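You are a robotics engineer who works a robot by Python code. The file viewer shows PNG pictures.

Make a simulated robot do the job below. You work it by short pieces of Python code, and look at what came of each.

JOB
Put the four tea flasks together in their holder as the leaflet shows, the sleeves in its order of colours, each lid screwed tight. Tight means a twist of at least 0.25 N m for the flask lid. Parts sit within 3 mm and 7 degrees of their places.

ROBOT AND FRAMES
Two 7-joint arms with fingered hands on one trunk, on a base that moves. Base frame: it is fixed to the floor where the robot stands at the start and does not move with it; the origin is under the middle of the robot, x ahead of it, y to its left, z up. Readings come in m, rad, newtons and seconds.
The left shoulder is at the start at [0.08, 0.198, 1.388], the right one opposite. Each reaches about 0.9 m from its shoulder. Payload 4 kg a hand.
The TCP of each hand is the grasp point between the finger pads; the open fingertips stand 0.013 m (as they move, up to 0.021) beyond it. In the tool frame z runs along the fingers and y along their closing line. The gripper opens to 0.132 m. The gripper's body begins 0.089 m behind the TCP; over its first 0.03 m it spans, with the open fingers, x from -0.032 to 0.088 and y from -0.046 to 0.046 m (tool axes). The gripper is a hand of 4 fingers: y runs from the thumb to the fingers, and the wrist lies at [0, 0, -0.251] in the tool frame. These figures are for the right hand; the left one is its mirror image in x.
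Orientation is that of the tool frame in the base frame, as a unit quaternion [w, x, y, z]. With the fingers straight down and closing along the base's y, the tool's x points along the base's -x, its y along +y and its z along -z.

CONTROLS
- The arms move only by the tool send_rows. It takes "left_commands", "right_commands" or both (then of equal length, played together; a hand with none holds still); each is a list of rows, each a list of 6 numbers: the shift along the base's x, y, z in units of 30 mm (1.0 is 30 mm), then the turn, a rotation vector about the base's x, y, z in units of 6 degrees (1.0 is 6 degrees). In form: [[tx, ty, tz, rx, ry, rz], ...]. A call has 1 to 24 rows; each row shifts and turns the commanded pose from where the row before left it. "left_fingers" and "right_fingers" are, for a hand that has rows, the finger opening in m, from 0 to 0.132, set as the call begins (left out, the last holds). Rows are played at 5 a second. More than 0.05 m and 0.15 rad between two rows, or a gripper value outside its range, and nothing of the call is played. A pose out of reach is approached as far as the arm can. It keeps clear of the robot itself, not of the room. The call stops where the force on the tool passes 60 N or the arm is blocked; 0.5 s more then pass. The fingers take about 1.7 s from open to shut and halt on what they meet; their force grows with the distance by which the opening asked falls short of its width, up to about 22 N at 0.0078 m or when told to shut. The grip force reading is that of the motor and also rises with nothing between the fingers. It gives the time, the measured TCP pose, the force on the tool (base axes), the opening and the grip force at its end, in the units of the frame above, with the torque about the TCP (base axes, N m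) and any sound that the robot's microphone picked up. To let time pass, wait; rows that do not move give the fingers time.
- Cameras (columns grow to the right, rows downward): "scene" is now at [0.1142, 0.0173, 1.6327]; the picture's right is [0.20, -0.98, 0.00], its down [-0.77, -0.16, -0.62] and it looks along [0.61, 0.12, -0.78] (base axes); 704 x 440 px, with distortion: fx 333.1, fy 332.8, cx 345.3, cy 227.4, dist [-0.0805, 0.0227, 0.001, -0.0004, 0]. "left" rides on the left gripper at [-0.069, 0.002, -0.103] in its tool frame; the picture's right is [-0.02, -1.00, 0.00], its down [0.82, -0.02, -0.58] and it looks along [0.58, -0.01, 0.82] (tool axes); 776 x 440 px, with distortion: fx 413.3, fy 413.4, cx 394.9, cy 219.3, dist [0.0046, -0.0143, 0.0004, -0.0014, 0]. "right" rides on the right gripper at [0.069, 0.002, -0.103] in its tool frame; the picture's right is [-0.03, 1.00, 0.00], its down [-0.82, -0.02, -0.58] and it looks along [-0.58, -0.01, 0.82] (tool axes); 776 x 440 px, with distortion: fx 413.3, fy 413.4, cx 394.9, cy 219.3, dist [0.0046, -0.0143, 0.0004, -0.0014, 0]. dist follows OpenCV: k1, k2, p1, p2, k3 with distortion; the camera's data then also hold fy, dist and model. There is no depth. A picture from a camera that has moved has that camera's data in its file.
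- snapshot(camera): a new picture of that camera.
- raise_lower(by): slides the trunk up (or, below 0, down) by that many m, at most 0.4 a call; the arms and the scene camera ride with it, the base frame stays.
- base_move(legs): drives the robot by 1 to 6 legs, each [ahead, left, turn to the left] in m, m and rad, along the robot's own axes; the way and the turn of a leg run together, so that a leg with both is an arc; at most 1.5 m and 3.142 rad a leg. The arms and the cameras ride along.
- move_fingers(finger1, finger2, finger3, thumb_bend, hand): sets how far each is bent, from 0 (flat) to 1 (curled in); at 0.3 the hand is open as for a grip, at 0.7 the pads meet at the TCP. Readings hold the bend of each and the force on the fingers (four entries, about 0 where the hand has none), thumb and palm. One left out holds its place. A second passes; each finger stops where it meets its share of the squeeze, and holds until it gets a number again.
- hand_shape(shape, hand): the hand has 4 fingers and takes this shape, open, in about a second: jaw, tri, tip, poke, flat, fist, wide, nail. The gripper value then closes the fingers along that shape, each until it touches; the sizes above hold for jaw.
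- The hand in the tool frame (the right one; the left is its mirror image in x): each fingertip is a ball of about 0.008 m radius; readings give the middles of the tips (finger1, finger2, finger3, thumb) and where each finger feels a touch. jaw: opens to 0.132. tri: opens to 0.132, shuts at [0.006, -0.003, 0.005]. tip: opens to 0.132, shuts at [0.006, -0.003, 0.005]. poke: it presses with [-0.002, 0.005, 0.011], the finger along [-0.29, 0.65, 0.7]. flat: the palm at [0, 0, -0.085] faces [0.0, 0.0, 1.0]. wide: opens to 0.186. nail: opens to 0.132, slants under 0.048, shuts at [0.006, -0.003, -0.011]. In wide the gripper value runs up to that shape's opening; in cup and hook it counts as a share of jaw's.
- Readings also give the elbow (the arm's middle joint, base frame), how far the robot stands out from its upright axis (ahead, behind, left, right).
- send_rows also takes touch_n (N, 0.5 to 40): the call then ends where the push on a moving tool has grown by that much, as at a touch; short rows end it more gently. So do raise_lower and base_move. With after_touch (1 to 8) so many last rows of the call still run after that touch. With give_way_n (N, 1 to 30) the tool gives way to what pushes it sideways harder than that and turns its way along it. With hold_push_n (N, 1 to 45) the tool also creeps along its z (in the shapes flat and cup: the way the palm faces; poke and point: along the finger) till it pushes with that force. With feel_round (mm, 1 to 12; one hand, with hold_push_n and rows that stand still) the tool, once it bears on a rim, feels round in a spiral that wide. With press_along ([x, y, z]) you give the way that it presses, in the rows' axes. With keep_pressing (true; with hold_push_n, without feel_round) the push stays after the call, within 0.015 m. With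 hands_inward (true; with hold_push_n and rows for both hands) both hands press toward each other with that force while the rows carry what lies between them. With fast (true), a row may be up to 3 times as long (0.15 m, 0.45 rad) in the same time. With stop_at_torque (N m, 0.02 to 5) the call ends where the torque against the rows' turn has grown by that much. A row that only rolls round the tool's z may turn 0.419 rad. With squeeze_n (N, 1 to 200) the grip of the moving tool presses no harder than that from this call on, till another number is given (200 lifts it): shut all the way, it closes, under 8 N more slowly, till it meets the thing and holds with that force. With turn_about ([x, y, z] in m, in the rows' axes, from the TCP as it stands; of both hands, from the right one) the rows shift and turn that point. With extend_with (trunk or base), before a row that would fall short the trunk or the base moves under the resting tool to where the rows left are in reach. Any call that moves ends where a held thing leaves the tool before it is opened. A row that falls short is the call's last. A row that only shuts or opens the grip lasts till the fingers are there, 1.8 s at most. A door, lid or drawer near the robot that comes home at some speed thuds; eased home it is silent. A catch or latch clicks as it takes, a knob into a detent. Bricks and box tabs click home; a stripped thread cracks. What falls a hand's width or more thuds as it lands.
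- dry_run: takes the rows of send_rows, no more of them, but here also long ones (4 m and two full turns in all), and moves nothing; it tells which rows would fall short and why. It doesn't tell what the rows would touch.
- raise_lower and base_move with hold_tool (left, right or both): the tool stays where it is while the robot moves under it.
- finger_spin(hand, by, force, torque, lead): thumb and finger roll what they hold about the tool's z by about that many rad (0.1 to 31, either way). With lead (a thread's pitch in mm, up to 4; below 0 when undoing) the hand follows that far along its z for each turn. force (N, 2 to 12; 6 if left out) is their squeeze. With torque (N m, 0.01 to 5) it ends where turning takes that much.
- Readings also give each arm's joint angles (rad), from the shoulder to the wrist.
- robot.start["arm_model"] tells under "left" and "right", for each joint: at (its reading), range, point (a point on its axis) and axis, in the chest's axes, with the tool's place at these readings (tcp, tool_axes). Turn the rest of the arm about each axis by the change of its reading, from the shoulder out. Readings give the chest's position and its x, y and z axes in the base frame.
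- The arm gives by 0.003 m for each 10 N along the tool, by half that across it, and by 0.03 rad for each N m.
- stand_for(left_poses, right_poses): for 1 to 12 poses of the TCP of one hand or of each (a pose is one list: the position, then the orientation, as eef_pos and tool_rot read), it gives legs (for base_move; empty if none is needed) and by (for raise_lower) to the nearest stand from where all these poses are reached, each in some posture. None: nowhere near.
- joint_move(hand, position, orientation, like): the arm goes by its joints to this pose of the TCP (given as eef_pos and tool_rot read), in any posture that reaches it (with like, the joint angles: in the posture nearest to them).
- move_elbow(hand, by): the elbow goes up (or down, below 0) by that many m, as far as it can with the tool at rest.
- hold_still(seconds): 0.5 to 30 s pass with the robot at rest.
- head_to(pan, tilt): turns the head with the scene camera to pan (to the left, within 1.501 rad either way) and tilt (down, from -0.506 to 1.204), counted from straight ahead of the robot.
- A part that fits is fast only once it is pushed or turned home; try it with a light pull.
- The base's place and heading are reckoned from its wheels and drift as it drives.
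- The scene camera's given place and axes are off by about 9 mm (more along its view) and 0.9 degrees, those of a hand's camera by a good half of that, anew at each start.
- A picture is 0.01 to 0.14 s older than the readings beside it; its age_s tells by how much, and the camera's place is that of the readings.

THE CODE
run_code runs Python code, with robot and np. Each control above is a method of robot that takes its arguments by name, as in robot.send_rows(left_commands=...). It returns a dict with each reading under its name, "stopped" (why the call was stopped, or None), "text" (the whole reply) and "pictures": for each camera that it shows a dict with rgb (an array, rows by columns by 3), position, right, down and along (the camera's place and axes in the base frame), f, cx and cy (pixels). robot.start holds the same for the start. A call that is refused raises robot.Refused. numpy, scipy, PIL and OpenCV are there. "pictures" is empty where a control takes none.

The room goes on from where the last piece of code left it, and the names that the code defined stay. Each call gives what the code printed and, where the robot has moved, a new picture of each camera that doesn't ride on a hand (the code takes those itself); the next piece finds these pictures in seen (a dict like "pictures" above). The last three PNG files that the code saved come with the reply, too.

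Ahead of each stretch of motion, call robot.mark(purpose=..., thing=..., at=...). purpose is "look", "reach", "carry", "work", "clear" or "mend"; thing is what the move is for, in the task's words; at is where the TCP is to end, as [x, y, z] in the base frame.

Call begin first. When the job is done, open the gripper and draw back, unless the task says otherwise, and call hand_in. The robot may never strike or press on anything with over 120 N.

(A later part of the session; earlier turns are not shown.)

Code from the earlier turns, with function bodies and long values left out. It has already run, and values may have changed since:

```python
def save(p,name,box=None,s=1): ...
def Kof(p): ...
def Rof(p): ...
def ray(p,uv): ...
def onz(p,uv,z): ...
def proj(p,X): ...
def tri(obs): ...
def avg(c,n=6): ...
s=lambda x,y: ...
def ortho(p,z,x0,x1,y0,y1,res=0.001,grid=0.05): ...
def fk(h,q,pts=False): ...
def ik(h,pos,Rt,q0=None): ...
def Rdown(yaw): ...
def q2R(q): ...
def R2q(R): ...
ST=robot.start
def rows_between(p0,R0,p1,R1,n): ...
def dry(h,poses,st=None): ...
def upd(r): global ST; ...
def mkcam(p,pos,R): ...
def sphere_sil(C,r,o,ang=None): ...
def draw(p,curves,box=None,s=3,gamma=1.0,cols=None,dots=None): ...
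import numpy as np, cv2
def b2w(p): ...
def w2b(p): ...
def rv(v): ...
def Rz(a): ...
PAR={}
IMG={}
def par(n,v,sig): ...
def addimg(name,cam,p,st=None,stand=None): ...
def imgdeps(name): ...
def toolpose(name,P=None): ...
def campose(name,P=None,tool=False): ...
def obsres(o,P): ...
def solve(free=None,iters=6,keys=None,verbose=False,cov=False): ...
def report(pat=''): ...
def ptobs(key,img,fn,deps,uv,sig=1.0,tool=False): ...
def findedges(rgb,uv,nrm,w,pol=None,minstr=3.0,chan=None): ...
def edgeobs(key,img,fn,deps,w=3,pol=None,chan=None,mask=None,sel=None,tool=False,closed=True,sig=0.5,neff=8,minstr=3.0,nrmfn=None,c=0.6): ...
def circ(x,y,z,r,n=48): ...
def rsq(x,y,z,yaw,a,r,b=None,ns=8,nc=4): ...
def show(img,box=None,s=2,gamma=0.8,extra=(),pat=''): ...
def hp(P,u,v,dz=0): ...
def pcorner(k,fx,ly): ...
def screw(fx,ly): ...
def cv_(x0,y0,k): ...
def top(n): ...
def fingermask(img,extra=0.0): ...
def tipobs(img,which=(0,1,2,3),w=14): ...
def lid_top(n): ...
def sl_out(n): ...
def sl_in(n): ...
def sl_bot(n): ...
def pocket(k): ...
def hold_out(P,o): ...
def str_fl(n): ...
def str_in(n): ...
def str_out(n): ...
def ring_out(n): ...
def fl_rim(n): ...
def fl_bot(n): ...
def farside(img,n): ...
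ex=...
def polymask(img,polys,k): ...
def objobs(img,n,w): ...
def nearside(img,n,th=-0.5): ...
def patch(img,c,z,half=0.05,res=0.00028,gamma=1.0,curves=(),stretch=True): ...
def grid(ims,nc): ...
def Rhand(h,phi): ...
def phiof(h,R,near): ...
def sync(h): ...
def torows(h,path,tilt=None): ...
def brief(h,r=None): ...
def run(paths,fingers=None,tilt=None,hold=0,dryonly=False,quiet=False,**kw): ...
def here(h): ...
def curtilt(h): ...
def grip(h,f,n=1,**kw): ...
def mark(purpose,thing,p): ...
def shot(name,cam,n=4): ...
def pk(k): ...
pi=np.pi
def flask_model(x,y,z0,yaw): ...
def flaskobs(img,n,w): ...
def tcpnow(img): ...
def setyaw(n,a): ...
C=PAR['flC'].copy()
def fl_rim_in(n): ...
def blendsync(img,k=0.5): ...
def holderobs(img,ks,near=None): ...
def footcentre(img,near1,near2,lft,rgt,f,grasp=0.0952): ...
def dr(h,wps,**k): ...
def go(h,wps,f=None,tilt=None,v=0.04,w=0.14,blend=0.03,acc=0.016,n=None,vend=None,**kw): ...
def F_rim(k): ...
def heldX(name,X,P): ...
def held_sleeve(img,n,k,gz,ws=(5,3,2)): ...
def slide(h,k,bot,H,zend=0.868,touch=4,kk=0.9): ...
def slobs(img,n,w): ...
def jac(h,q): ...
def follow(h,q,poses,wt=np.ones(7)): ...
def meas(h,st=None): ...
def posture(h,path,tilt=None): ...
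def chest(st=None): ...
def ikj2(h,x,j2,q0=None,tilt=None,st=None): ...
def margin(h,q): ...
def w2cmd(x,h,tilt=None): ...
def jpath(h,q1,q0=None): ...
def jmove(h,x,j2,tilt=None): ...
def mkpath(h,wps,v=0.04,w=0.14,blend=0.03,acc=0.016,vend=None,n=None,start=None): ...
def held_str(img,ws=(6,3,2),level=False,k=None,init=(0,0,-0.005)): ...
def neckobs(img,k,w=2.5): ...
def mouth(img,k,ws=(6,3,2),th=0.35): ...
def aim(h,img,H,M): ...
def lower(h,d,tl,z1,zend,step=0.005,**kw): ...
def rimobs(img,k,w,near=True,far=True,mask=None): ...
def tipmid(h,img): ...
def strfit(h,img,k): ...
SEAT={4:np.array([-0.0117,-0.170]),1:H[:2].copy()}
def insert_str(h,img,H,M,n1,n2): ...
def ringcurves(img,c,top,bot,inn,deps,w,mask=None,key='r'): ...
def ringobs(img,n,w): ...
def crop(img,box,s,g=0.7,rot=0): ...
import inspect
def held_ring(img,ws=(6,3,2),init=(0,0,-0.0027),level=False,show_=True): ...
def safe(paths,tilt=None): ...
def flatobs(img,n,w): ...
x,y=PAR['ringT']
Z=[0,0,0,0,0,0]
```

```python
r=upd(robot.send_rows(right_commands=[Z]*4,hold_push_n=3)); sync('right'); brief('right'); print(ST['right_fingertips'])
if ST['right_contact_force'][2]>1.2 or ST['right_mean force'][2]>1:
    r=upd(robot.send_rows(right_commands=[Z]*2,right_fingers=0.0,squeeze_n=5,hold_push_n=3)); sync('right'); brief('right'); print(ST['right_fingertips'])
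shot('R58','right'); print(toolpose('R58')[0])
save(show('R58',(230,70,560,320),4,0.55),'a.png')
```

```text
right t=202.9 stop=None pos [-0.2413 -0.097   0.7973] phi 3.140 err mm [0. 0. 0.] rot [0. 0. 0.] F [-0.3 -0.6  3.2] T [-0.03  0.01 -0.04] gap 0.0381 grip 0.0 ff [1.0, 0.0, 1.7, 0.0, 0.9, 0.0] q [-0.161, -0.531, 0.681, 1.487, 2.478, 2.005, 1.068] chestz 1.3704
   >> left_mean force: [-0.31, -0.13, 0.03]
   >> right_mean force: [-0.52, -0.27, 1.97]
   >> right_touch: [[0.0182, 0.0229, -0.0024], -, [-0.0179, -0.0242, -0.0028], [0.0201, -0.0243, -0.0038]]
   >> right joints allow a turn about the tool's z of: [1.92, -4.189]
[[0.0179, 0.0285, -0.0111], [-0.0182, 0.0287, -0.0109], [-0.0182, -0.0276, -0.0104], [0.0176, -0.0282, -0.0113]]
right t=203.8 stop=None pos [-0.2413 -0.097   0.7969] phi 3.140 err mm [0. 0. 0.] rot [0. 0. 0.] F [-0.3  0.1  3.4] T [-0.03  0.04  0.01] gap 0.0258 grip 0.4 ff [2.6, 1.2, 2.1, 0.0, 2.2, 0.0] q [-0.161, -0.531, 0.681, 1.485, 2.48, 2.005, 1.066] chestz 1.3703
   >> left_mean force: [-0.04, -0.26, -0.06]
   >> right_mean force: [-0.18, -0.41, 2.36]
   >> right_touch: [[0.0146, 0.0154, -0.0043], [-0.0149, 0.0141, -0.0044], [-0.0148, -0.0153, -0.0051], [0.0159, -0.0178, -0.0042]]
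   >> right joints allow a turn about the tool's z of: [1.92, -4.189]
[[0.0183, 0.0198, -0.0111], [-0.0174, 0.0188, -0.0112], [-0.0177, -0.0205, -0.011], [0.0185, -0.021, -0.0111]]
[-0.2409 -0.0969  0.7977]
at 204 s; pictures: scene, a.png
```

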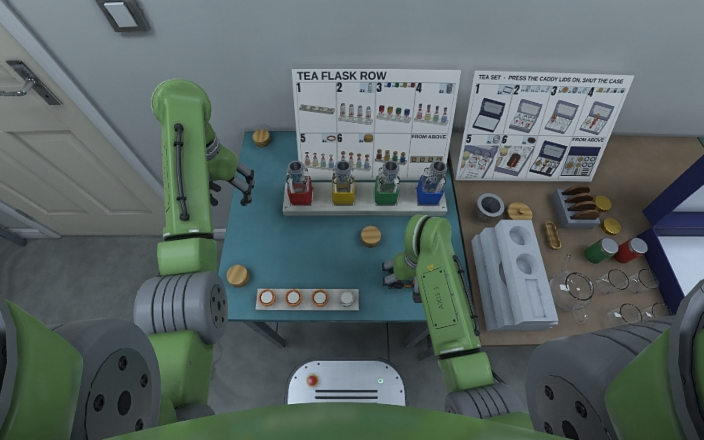

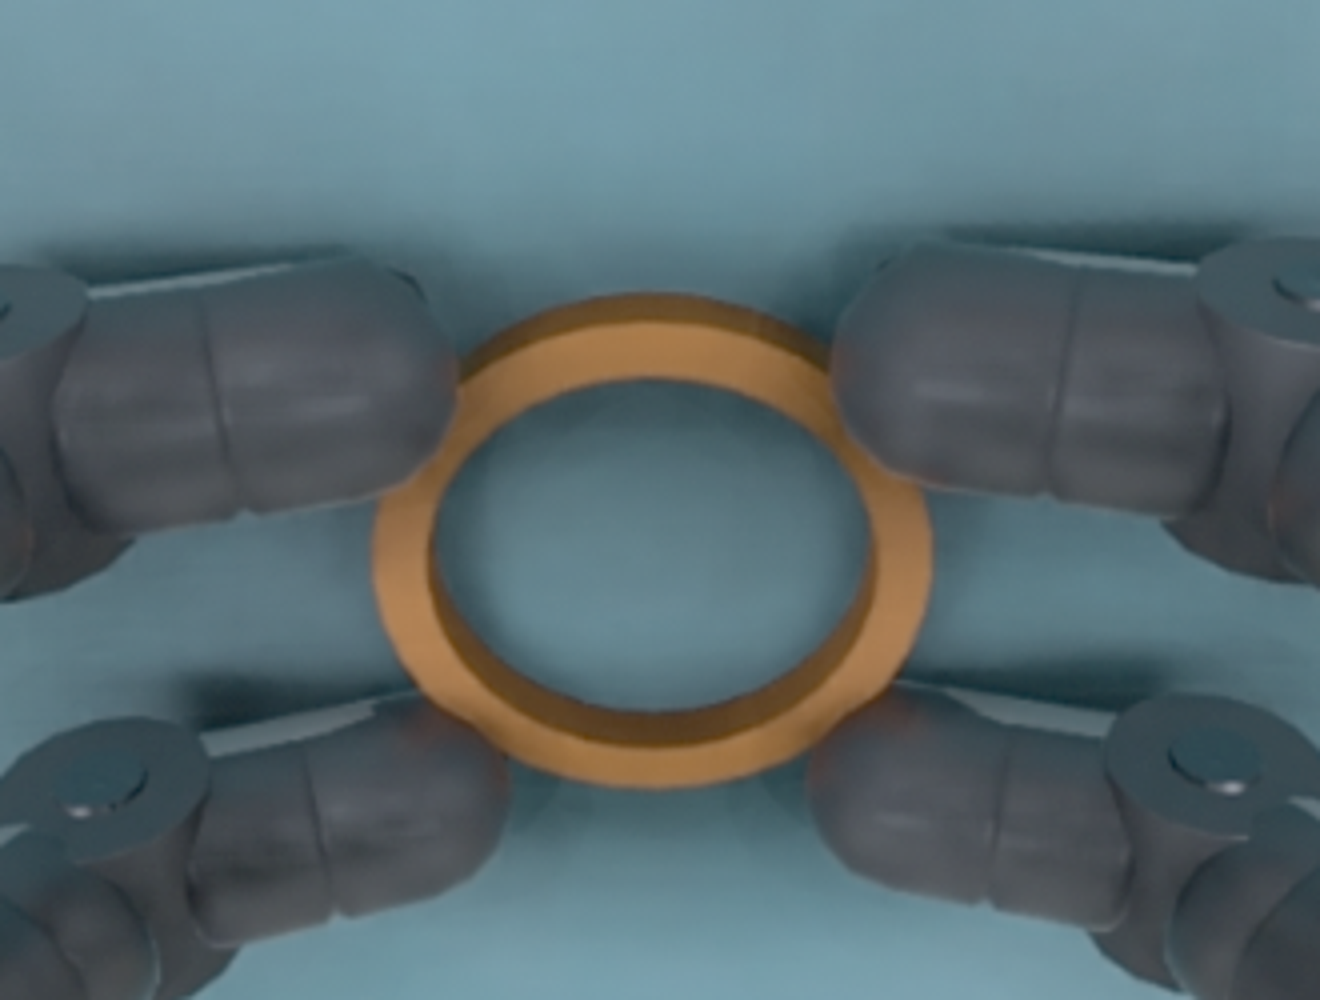

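```python
r=upd(robot.send_rows(right_commands=[Z]*3,right_fingers=0.0,squeeze_n=14)); brief('right'); print(ST['right_fingertips'])
shot('R59','right'); print(toolpose('R59')[0])
H=held_ring('R59',init=(0,0,0.008))
save(show('R59',(230,70,560,320),4,0.55),'a.png')
```

```text
right t=204.7 stop=None pos [-0.241  -0.0979  0.797 ] phi 3.140 err mm [ 0.4 -1.   0.1] rot [0. 0. 0.] F [ 0.4 -0.5  1.7] T [ 0.04  0.04 -0.01] gap 0.0227 grip 14.1 ff [15.7, 17.0, 18.8, 0.1, 13.3, 0.0] q [-0.159, -0.531, 0.681, 1.485, 2.48, 2.005, 1.066] chestz 1.3703
   >> left_mean force: [-0.15, 0.01, -0.14]
   >> right_mean force: [0.1, 0.01, 2.83]
   >> right_touch: [[0.0137, 0.0127, -0.0035], [-0.0135, 0.013, -0.003], [-0.0148, -0.014, -0.0076], [0.0145, -0.0158, -0.0041]]
   >> right joints allow a turn about the tool's z of: [1.92, -4.189]
[[0.018, 0.0183, -0.0107], [-0.0179, 0.0178, -0.0121], [-0.0183, -0.018, -0.0119], [0.0177, -0.02, -0.0111]]
[-0.2408 -0.0972  0.7976]
ring [-0.241  -0.0983  0.8061  0.     -0.0123 -0.0083] sd [0.0003 0.0001 0.0005 0.0001 0.0107 0.0094] rel tcp [-0.0002 -0.0011  0.0085]
R59:hrt n=6 med=-0.19 rms=0.20 | R59:hrb n=7 med=-0.11 rms=0.14 | R59:hri n=9 med=0.07 rms=0.08 | R59:hrj n=11 med=0.18 rms=0.16 |
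at 205 s; pictures: scene, a.png
```

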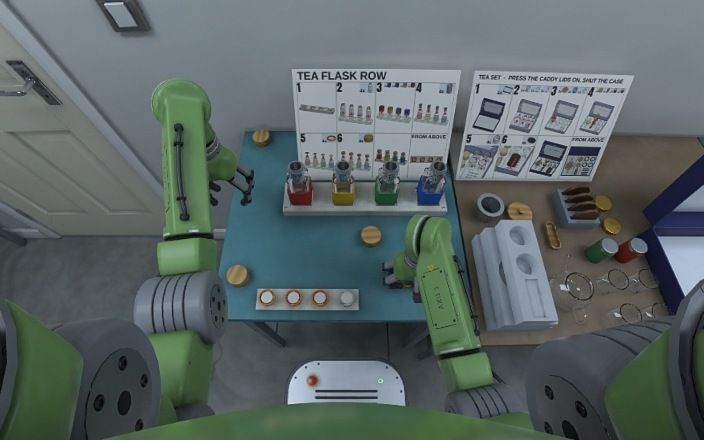

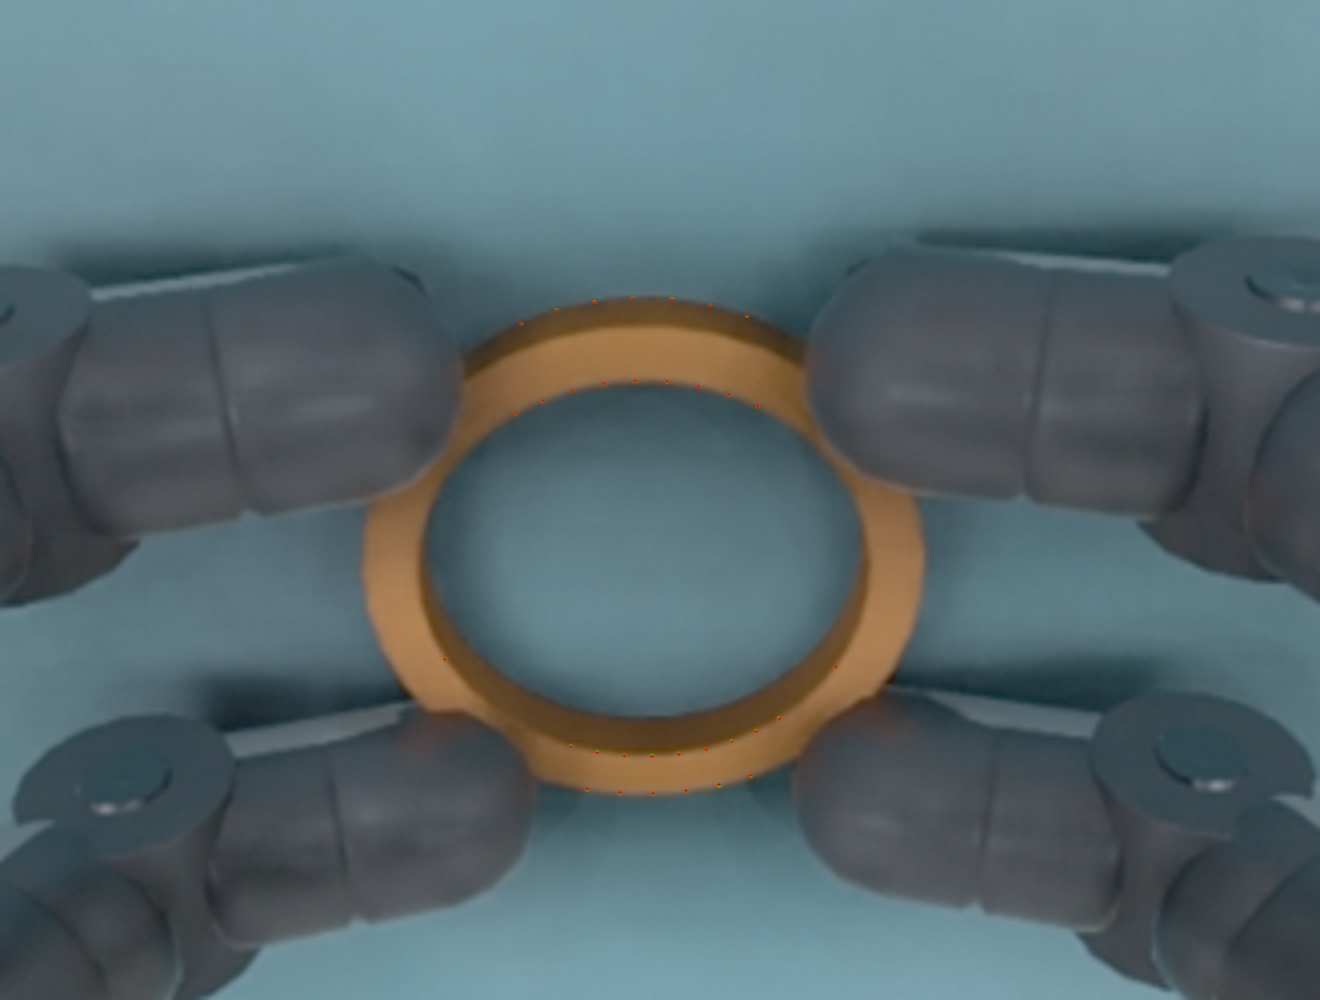

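```python
h0=here('right')
mark('mend','fallen ring for flask 4',(h0[0],h0[1],h0[2]+0.02))
r=go('right',[(h0[0],h0[1],h0[2]+0.02,pi)],v=0.008); print(ST['right_fingertips'])
import time
shot('R60','right'); H=held_ring('R60',init=(0,0,0.008))
r=upd(robot.hold_still(seconds=1.0)); brief('right')
shot('R61','right'); H=held_ring('R61',init=(0,0,0.008))
save(show('R61',(230,70,560,320),4,0.55),'a.png')
```

```text
right t=205.8 stop=None pos [-0.2404 -0.0979  0.816 ] phi 3.140 err mm [ 1.  -1.  -0.9] rot [ 0.002  0.    -0.002] F [0.1 0.1 0.4] T [ 0.01 -0.03  0.02] gap 0.0219 grip 13.9 ff [14.7, 15.7, 18.3, 0.1, 13.1, 0.0] q [-0.159, -0.557, 0.728, 1.515, 2.44, 2.08, 1.025] chestz 1.3703
   >> right_touch: [[0.014, 0.0126, -0.004], [-0.0144, 0.0127, -0.0041], [-0.0138, -0.0139, -0.0074], [0.0142, -0.0142, -0.0037]]
   >> right joints allow a turn about the tool's z of: [1.92, -4.189]
[[0.018, 0.0183, -0.0107], [-0.0179, 0.0178, -0.0121], [-0.0183, -0.018, -0.0119], [0.0177, -0.02, -0.0111]]
ring [-0.2405 -0.0991  0.8248  0.     -0.0146 -0.0108] sd [0.0003 0.0001 0.0005 0.0001 0.0106 0.0094] rel tcp [-0.0004 -0.0011  0.0087]
R60:hrt n=6 med=-0.07 rms=0.13 | R60:hrb n=7 med=-0.08 rms=0.14 | R60:hri n=9 med=0.04 rms=0.07 | R60:hrj n=11 med=0.04 rms=0.11 | 
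right t=206.8 stop=None pos [-0.2402 -0.0981  0.8161] phi 3.140 err mm [ 1.1 -1.1 -0.8] rot [ 0.002  0.    -0.002] F [-0.1  0.4  0.8] T [ 0.01 -0.01 -0.04] gap 0.0217 grip 13.6 ff [14.3, 15.2, 18.3, 0.0, 12.8, 0.0] q [-0.159, -0.557, 0.728, 1.515, 2.44, 2.08, 1.025] chestz 1.3703
   >> left_mean force: [-0.06, 0.14, -0.11]
   >> right_mean force: [-0.18, -0.03, -0.2]
   >> right_touch: [[0.0143, 0.0133, -0.004], [-0.0142, 0.0127, -0.004], [-0.0135, -0.0138, -0.0069], [0.0136, -0.015, -0.0038]]
ring [-0.2404 -0.0993  0.8248  0.     -0.0122 -0.01  ] sd [0.0003 0.0001 0.0005 0.0001 0.0105 0.0094] rel tcp [-0.0004 -0.0011  0.0086]
R61:hrt n=6 med=-0.05 rms=0.11 | R61:hrb n=7 med=-0.07 rms=0.11 | R61:hri n=9 med=0.06 rms=0.09 | R61:hrj n=11 med=0.07 rms=0.09 |
at 207 s; pictures: scene, a.png
```

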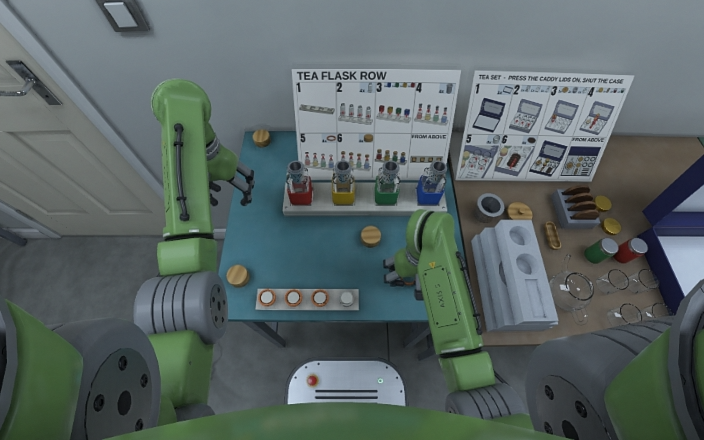

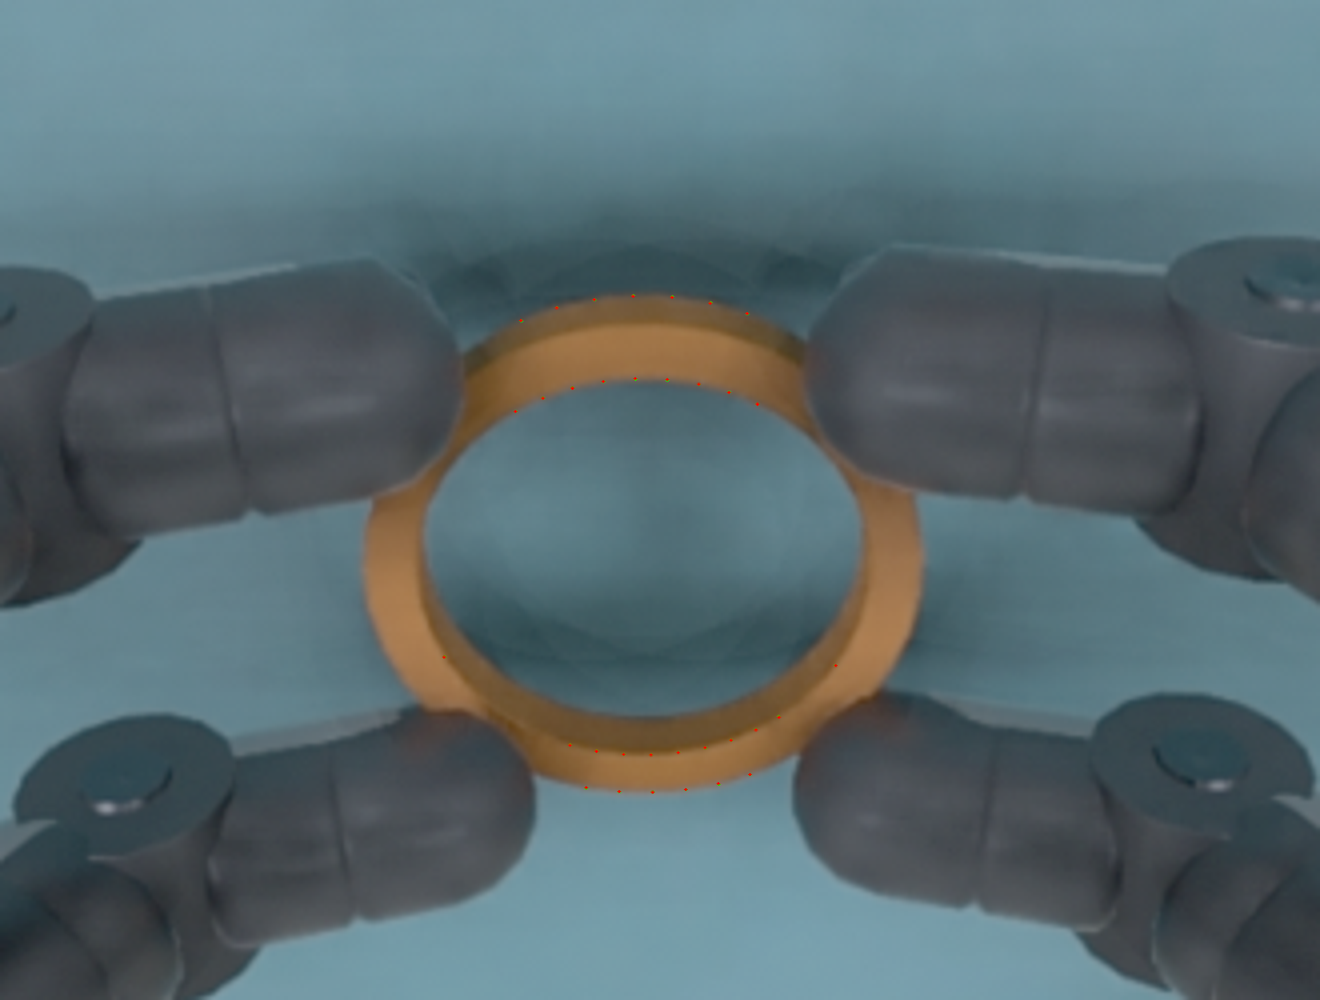

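```python
x,y=here('right')[:2]; sx,sy=SEAT[4]; tx,ty=sx+0.0004,sy+0.0011
W_=[(x+0.01,y,0.85,pi),(tx-0.07,ty+0.02,0.982,pi),(tx,ty,0.982,pi),(tx,ty,0.968,pi)]
mark('carry','ring for flask 4',(tx,ty,0.968))
r=go('right',W_,blend=[0.022,0.04,0.012])
shot('R62','right'); print(toolpose('R62')[0]); H=held_ring('R62',init=(0,0,0.008))
save(show('R62',(270,90,520,300),5,0.7),'a.png')
```

```text
right t=209.8 stop=None pos [-0.0102 -0.171   0.9653] phi 3.140 err mm [ 1.1 -2.1 -2.7] rot [-0.002  0.002 -0.002] F [-0.4  0.  -0.2] T [ 0.03 -0.04 -0.01] gap 0.0216 grip 13.8 ff [13.5, 13.6, 22.4, 0.0, 13.0, 0.0] q [0.052, 0.26, 0.799, 0.834, 2.21, 2.428, 0.588] chestz 1.3703
   >> right_touch: [[0.0135, 0.0126, -0.0044], [-0.0145, 0.0124, -0.0033], [-0.0145, -0.014, -0.0074], [0.0144, -0.0155, -0.0034]]
   >> right joints allow a turn about the tool's z of: [2.618, -3.84]
TCP and camera differ [ 0.0016 -0.0016 -0.0022]
[-0.0119 -0.1695  0.9675]
ring [-0.0122 -0.1706  0.9758  0.     -0.0134 -0.0118] sd [0.0003 0.0001 0.0005 0.0001 0.0102 0.0093] rel tcp [-0.0003 -0.0011  0.0082]
R62:hrt n=6 med=-0.00 rms=0.07 | R62:hrb n=7 med=-0.05 rms=0.09 | R62:hri n=9 med=0.01 rms=0.07 | R62:hrj n=13 med=-0.02 rms=0.12 |
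at 210 s; pictures: scene, a.png
```

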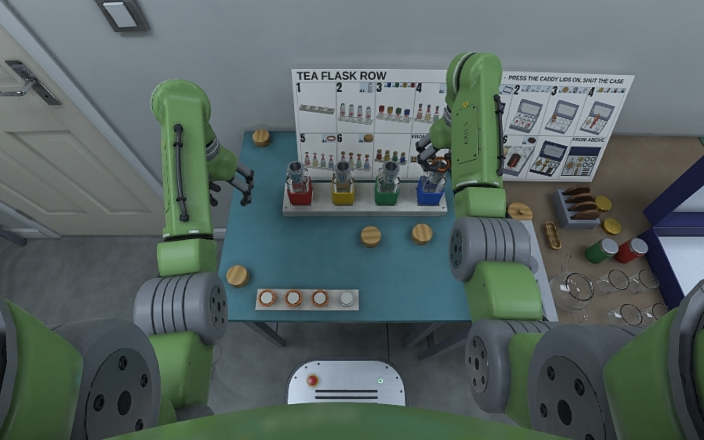

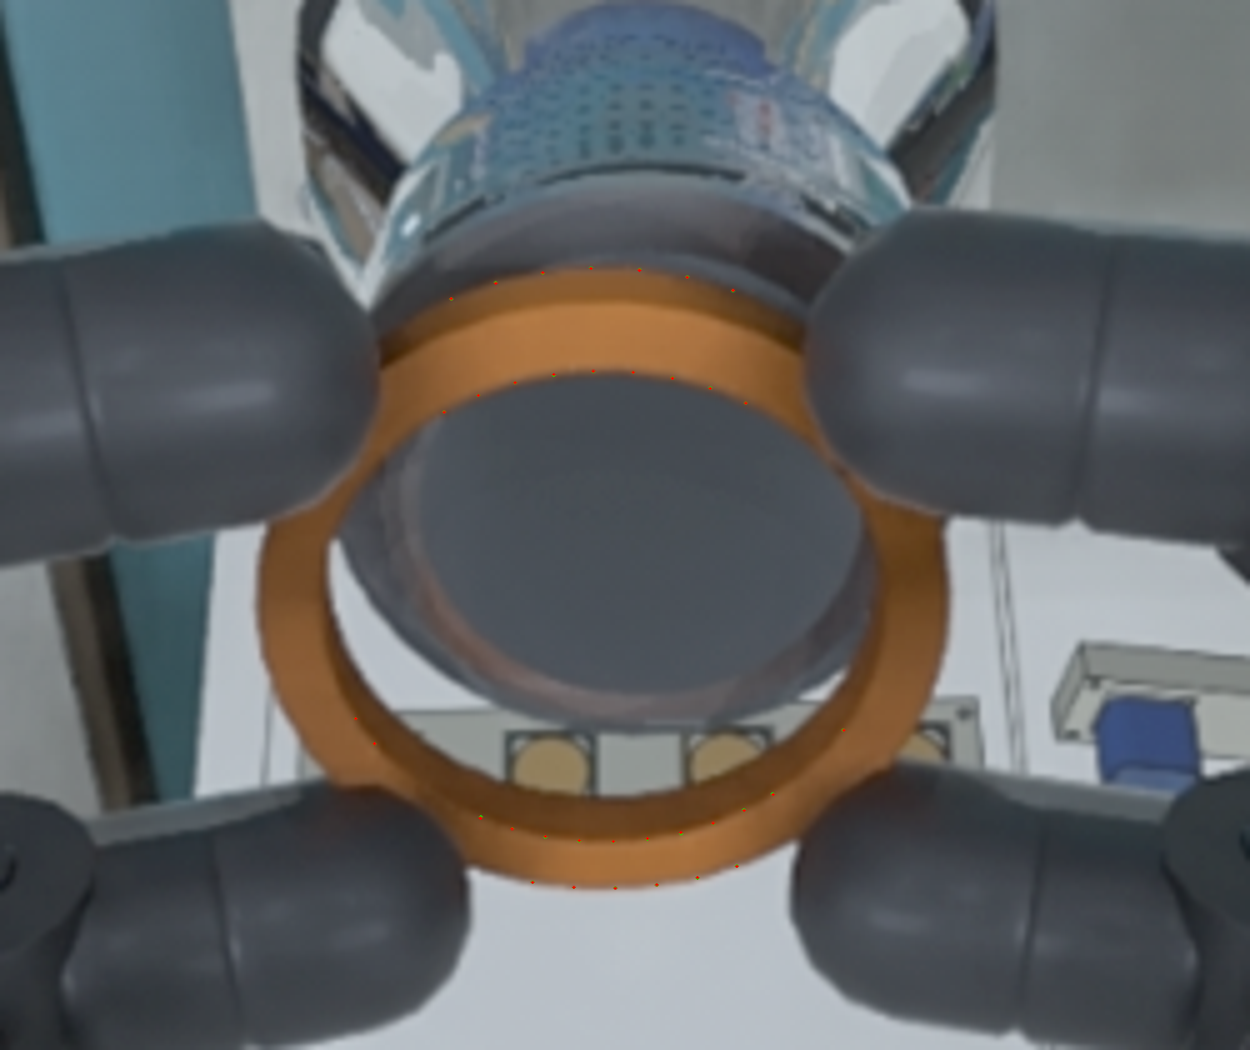

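```python
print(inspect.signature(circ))
def seatfit(img,k,ws=(8,4,2),ringH=None):
    nm='C_'+img; par(nm,[SEAT[k][0],SEAT[k][1],0.9636],np.array([.003,.003,.002]))
    cam=campose(img); o=np.array(cam['position']); c=np.array(SEAT[k]); u=o[:2]-c; u/=np.linalg.norm(u)
    cs=lambda X:((X[:,:2]-PAR[nm][:2])@u)/np.linalg.norm(X[:,:2]-PAR[nm][:2],axis=1)
    im=IMG[img]['rgb'].astype(float); org=cv2.dilate(((im[...,0]-im[...,2])>45).astype(np.uint8),np.ones((7,7),np.uint8))>0
    ok=lambda uv:~org[np.clip(np.round(uv[:,1]).astype(int),0,439),np.clip(np.round(uv[:,0]).astype(int),0,775)]
    for w in ws:
        edgeobs('ci',img,lambda P,o:circ(*P[nm][:2],P[nm][2],0.0138),[nm],w,pol=1,minstr=1.0,sel=lambda X,uv,n:(cs(X)<0)&ok(uv),mask=False)
        edgeobs('cf',img,lambda P,o:circ(*P[nm][:2],P[nm][2]-FL[0],0.0206),[nm],w,pol=1,minstr=2.0,sel=lambda X,uv,n:(cs(X)<-0.2)&ok(uv),mask=False)
        edgeobs('cn',img,lambda P,o:circ(*P[nm][:2],P[nm][2]-FL[1],0.0206),[nm],w,pol=1,minstr=2.0,sel=lambda X,uv,n:(cs(X)>0.6)&ok(uv),mask=False)
        sd=solve(free=[nm],iters=4)
    print('collar',PAR[nm],sd[nm]); report(img+':c'); return PAR[nm]
FL=[0.003,0.005]
C=seatfit('R62',4)
ex=[circ(*C[:2],C[2],0.0163),circ(*C[:2],C[2]-0.003,0.0206)]
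save(show('R62',(300,105,480,280),7,0.6,pat='R62:c'),'a.png')
save(show('R62',(300,105,480,280),7,0.6,extra=ex,pat='zzz'),'b.png')
```

```text
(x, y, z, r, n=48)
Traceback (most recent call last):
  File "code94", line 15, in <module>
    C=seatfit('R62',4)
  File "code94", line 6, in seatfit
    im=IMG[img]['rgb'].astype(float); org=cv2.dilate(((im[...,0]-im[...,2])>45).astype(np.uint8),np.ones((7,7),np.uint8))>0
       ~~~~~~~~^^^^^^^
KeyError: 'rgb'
at 210 s; pictures: none, as the robot has not moved
```

```python
print({k:(type(v).__name__,getattr(v,'shape',None)) for k,v in IMG['R62'].items()})
print([k for k in IMG['R62']['p']] if 'p' in IMG['R62'] else '')
```

```text
{'name': ('str', None), 'cam': ('str', None), 'p': ('dict', None), 'stand': ('str', None), 'st': ('dict', None), 't': ('ndarray', (3,)), 'R': ('ndarray', (3, 3)), 'mask': ('ndarray', (440, 776))}
['position', 'right', 'down', 'along', 'f', 'cx', 'cy', 'fy', 'dist', 'model', 'age_s', 'rgb']
at 210 s; pictures: none, as the robot has not moved
```

```python
def seatfit(img,k,ws=(8,4,2)):
    nm='C_'+img; par(nm,[SEAT[k][0],SEAT[k][1],0.9636],np.array([.003,.003,.002]))
    cam=campose(img); o=np.array(cam['position']); c=np.array(SEAT[k]); u=o[:2]-c; u/=np.linalg.norm(u)
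    cs=lambda X:((X[:,:2]-PAR[nm][:2])@u)/np.linalg.norm(X[:,:2]-PAR[nm][:2],axis=1)
    im=IMG[img]['p']['rgb'].astype(float); org=cv2.dilate(((im[...,0]-im[...,2])>45).astype(np.uint8),np.ones((7,7),np.uint8))>0
    ok=lambda uv:~org[np.clip(np.round(uv[:,1]).astype(int),0,439),np.clip(np.round(uv[:,0]).astype(int),0,775)]
    for w in ws:
        edgeobs('ci',img,lambda P,o:circ(*P[nm][:2],P[nm][2],0.0138,96),[nm],w,pol=1,minstr=1.0,sel=lambda X,uv,n:(cs(X)<0)&ok(uv),mask=False)
        edgeobs('cf',img,lambda P,o:circ(*P[nm][:2],P[nm][2]-FL[0],0.0206,96),[nm],w,pol=1,minstr=2.0,sel=lambda X,uv,n:(cs(X)<-0.2)&ok(uv),mask=False)
        edgeobs('cn',img,lambda P,o:circ(*P[nm][:2],P[nm][2]-FL[1],0.0206,96),[nm],w,pol=1,minstr=2.0,sel=lambda X,uv,n:(cs(X)>0.6)&ok(uv),mask=False)
        sd=solve(free=[nm],iters=4)
    print('collar',PAR[nm],sd[nm]); report(img+':c'); return PAR[nm]
C=seatfit('R62',4)
ex=[circ(*C[:2],C[2],0.0163),circ(*C[:2],C[2]-0.003,0.0206)]
save(show('R62',(300,105,480,280),7,0.6,pat='R62:c'),'a.png')
save(show('R62',(300,105,480,280),7,0.6,extra=ex,pat='zzz'),'b.png')
```

```text
collar [-0.013  -0.1687  0.9637] [0.0002 0.0001 0.0003]
R62:ci n=31 med=-1.52 rms=1.64 | R62:cf n=27 med=0.49 rms=0.74 | R62:cn n=24 med=-0.05 rms=0.87 |
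at 210 s; pictures: a.png, b.png
```

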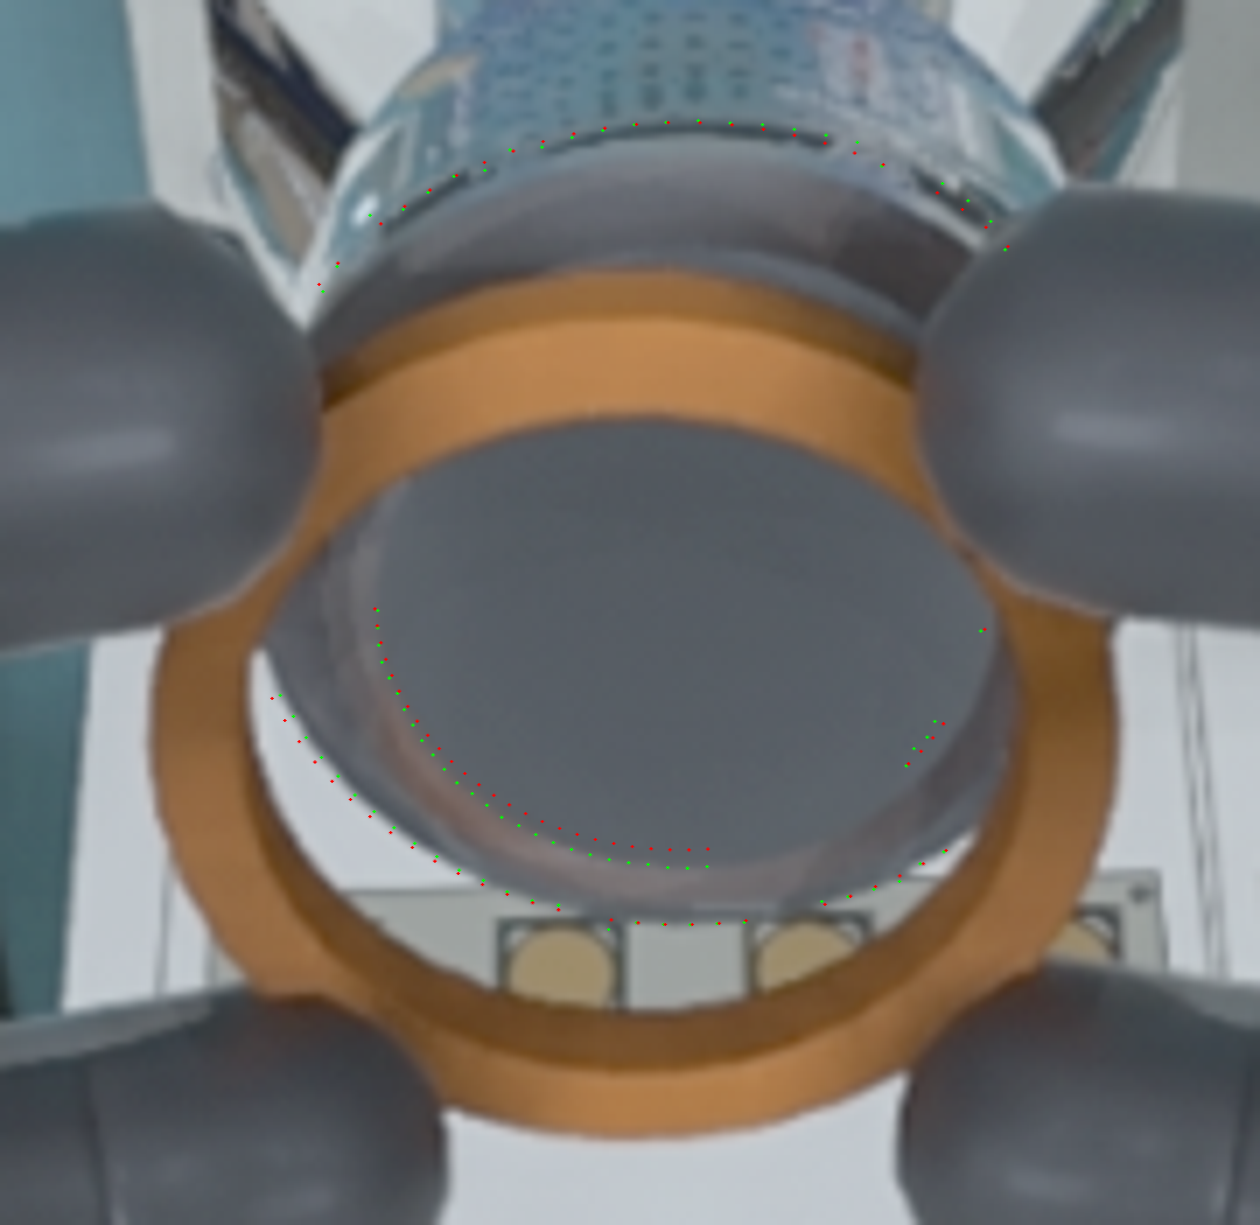

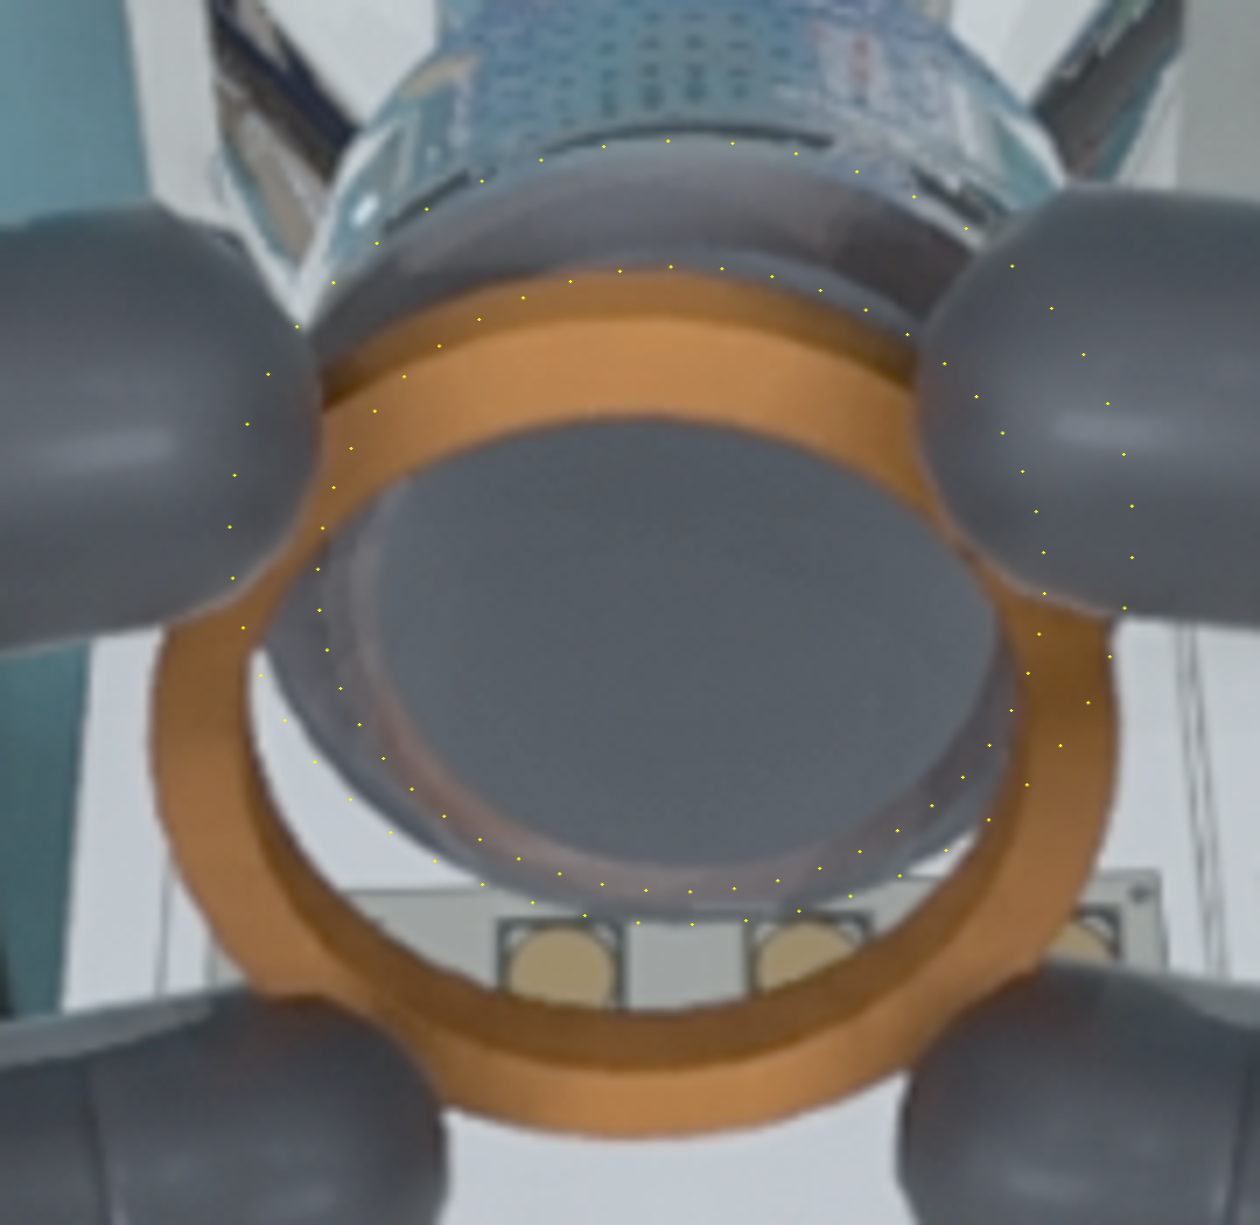

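```python
for k,v in IMG.items():
    if v['cam']!='scene' and int(''.join(c for c in k if c.isdigit()) or 0)>=30: print(k,np.round(toolpose(k)[0],4),v['st'][v['cam']+'_finger_gap'], np.round(PAR.get('H_'+k,[0]),4))
```

```text
L30 [-0.0125 -0.0593  0.8824] 0.0525 [0]
L31 [0.0378 0.3007 0.895 ] 0.081 [0]
R31 [-0.224  -0.2007  0.8507] 0.0489 [-0.2241 -0.1996  0.8465  0.     -0.     -0.    ]
R32 [-0.224  -0.2007  0.8507] 0.0188 [-0.2241 -0.1988  0.8473  0.     -0.0008 -0.0111]
R33 [-0.0122 -0.1709  1.0144] 0.0119 [-0.0103 -0.1695  1.022   0.     -0.0128  0.0685]
R34 [-0.0109 -0.1697  0.973 ] 0.0128 [0]
R35 [-0.0108 -0.1697  0.9731] 0.0504 [-0.0116 -0.1698  0.9614  0.     -0.004   0.0209]
L36 [0.035  0.2999 0.8402] 0.0055 [ 0.0348  0.2983  0.8442  0.      0.0221 -0.0227]
R36 [-0.14   -0.1293  0.9892] 0.0503 [-0.0119 -0.1702  0.9596  0.     -0.      0.    ]
L37 [-0.012   0.1756  1.0061] 0.0046 [-0.015   0.1736  1.0147  0.      0.0754 -0.0357]
L38 [-0.0095  0.1768  0.9753] 0.0046 [0]
L39 [-0.0096  0.1768  0.9751] 0.051 [-0.0117  0.1743  0.9595  0.      0.      0.    ]
L40 [-0.1088  0.2042  0.8854] 0.0504 [0]
L41 [-0.1089  0.2044  0.8401] 0.0117 [0]
L42 [-0.0123  0.059   1.0073] 0.0124 [-0.012   0.058   1.0163  0.      0.063   0.0484]
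L43 [-0.0118  0.0622  0.9733] 0.0124 [0]
L44 [-0.0117  0.0626  0.9731] 0.0494 [-0.0122  0.0607  0.9597  0.      0.      0.    ]
R45 [-0.2122  0.1449  0.8854] 0.0503 [0]
R46 [-0.2142  0.1447  0.8402] 0.0125 [0]
R47 [-0.0125 -0.056   1.0082] 0.0121 [-0.0119 -0.0553  1.017   0.     -0.0596  0.0393]
R48 [-0.0117 -0.0537  0.975 ] 0.0127 [0]
R49 [-0.0115 -0.0537  0.9752] 0.0491 [-0.0114 -0.0536  0.9616  0.     -0.     -0.    ]
R50 [-0.2922  0.0517  0.8605] 0.0497 [0]
R51 [-0.2927  0.0525  0.824 ] 0.0424 [0]
R52 [-0.2926  0.0528  0.8232] 0.025 [0]
R53 [-0.176  -0.0428  0.9359] 0.0236 [0]
R55 [-0.2359 -0.0961  0.8379] 0.0476 [0]
R56 [-0.2405 -0.0977  0.8027] 0.0379 [0]
R57 [-0.241  -0.098   0.7984] 0.0379 [0]
R58 [-0.2409 -0.0969  0.7977] 0.0258 [0]
R59 [-0.2408 -0.0972  0.7976] 0.0227 [0]
R60 [-0.2401 -0.098   0.8161] 0.0219 [0]
R61 [-0.2399 -0.0982  0.8162] 0.0217 [0]
R62 [-0.0119 -0.1695  0.9675] 0.0216 [0]
at 210 s; pictures: none, as the robot has not moved
```

```python
for nm,im in (('a.png','R35'),('b.png','L44')):
    save(show(im,(310,130,480,290),7,0.6,pat='zzz'),nm)
```

```text
at 210 s; pictures: a.png, b.png
```

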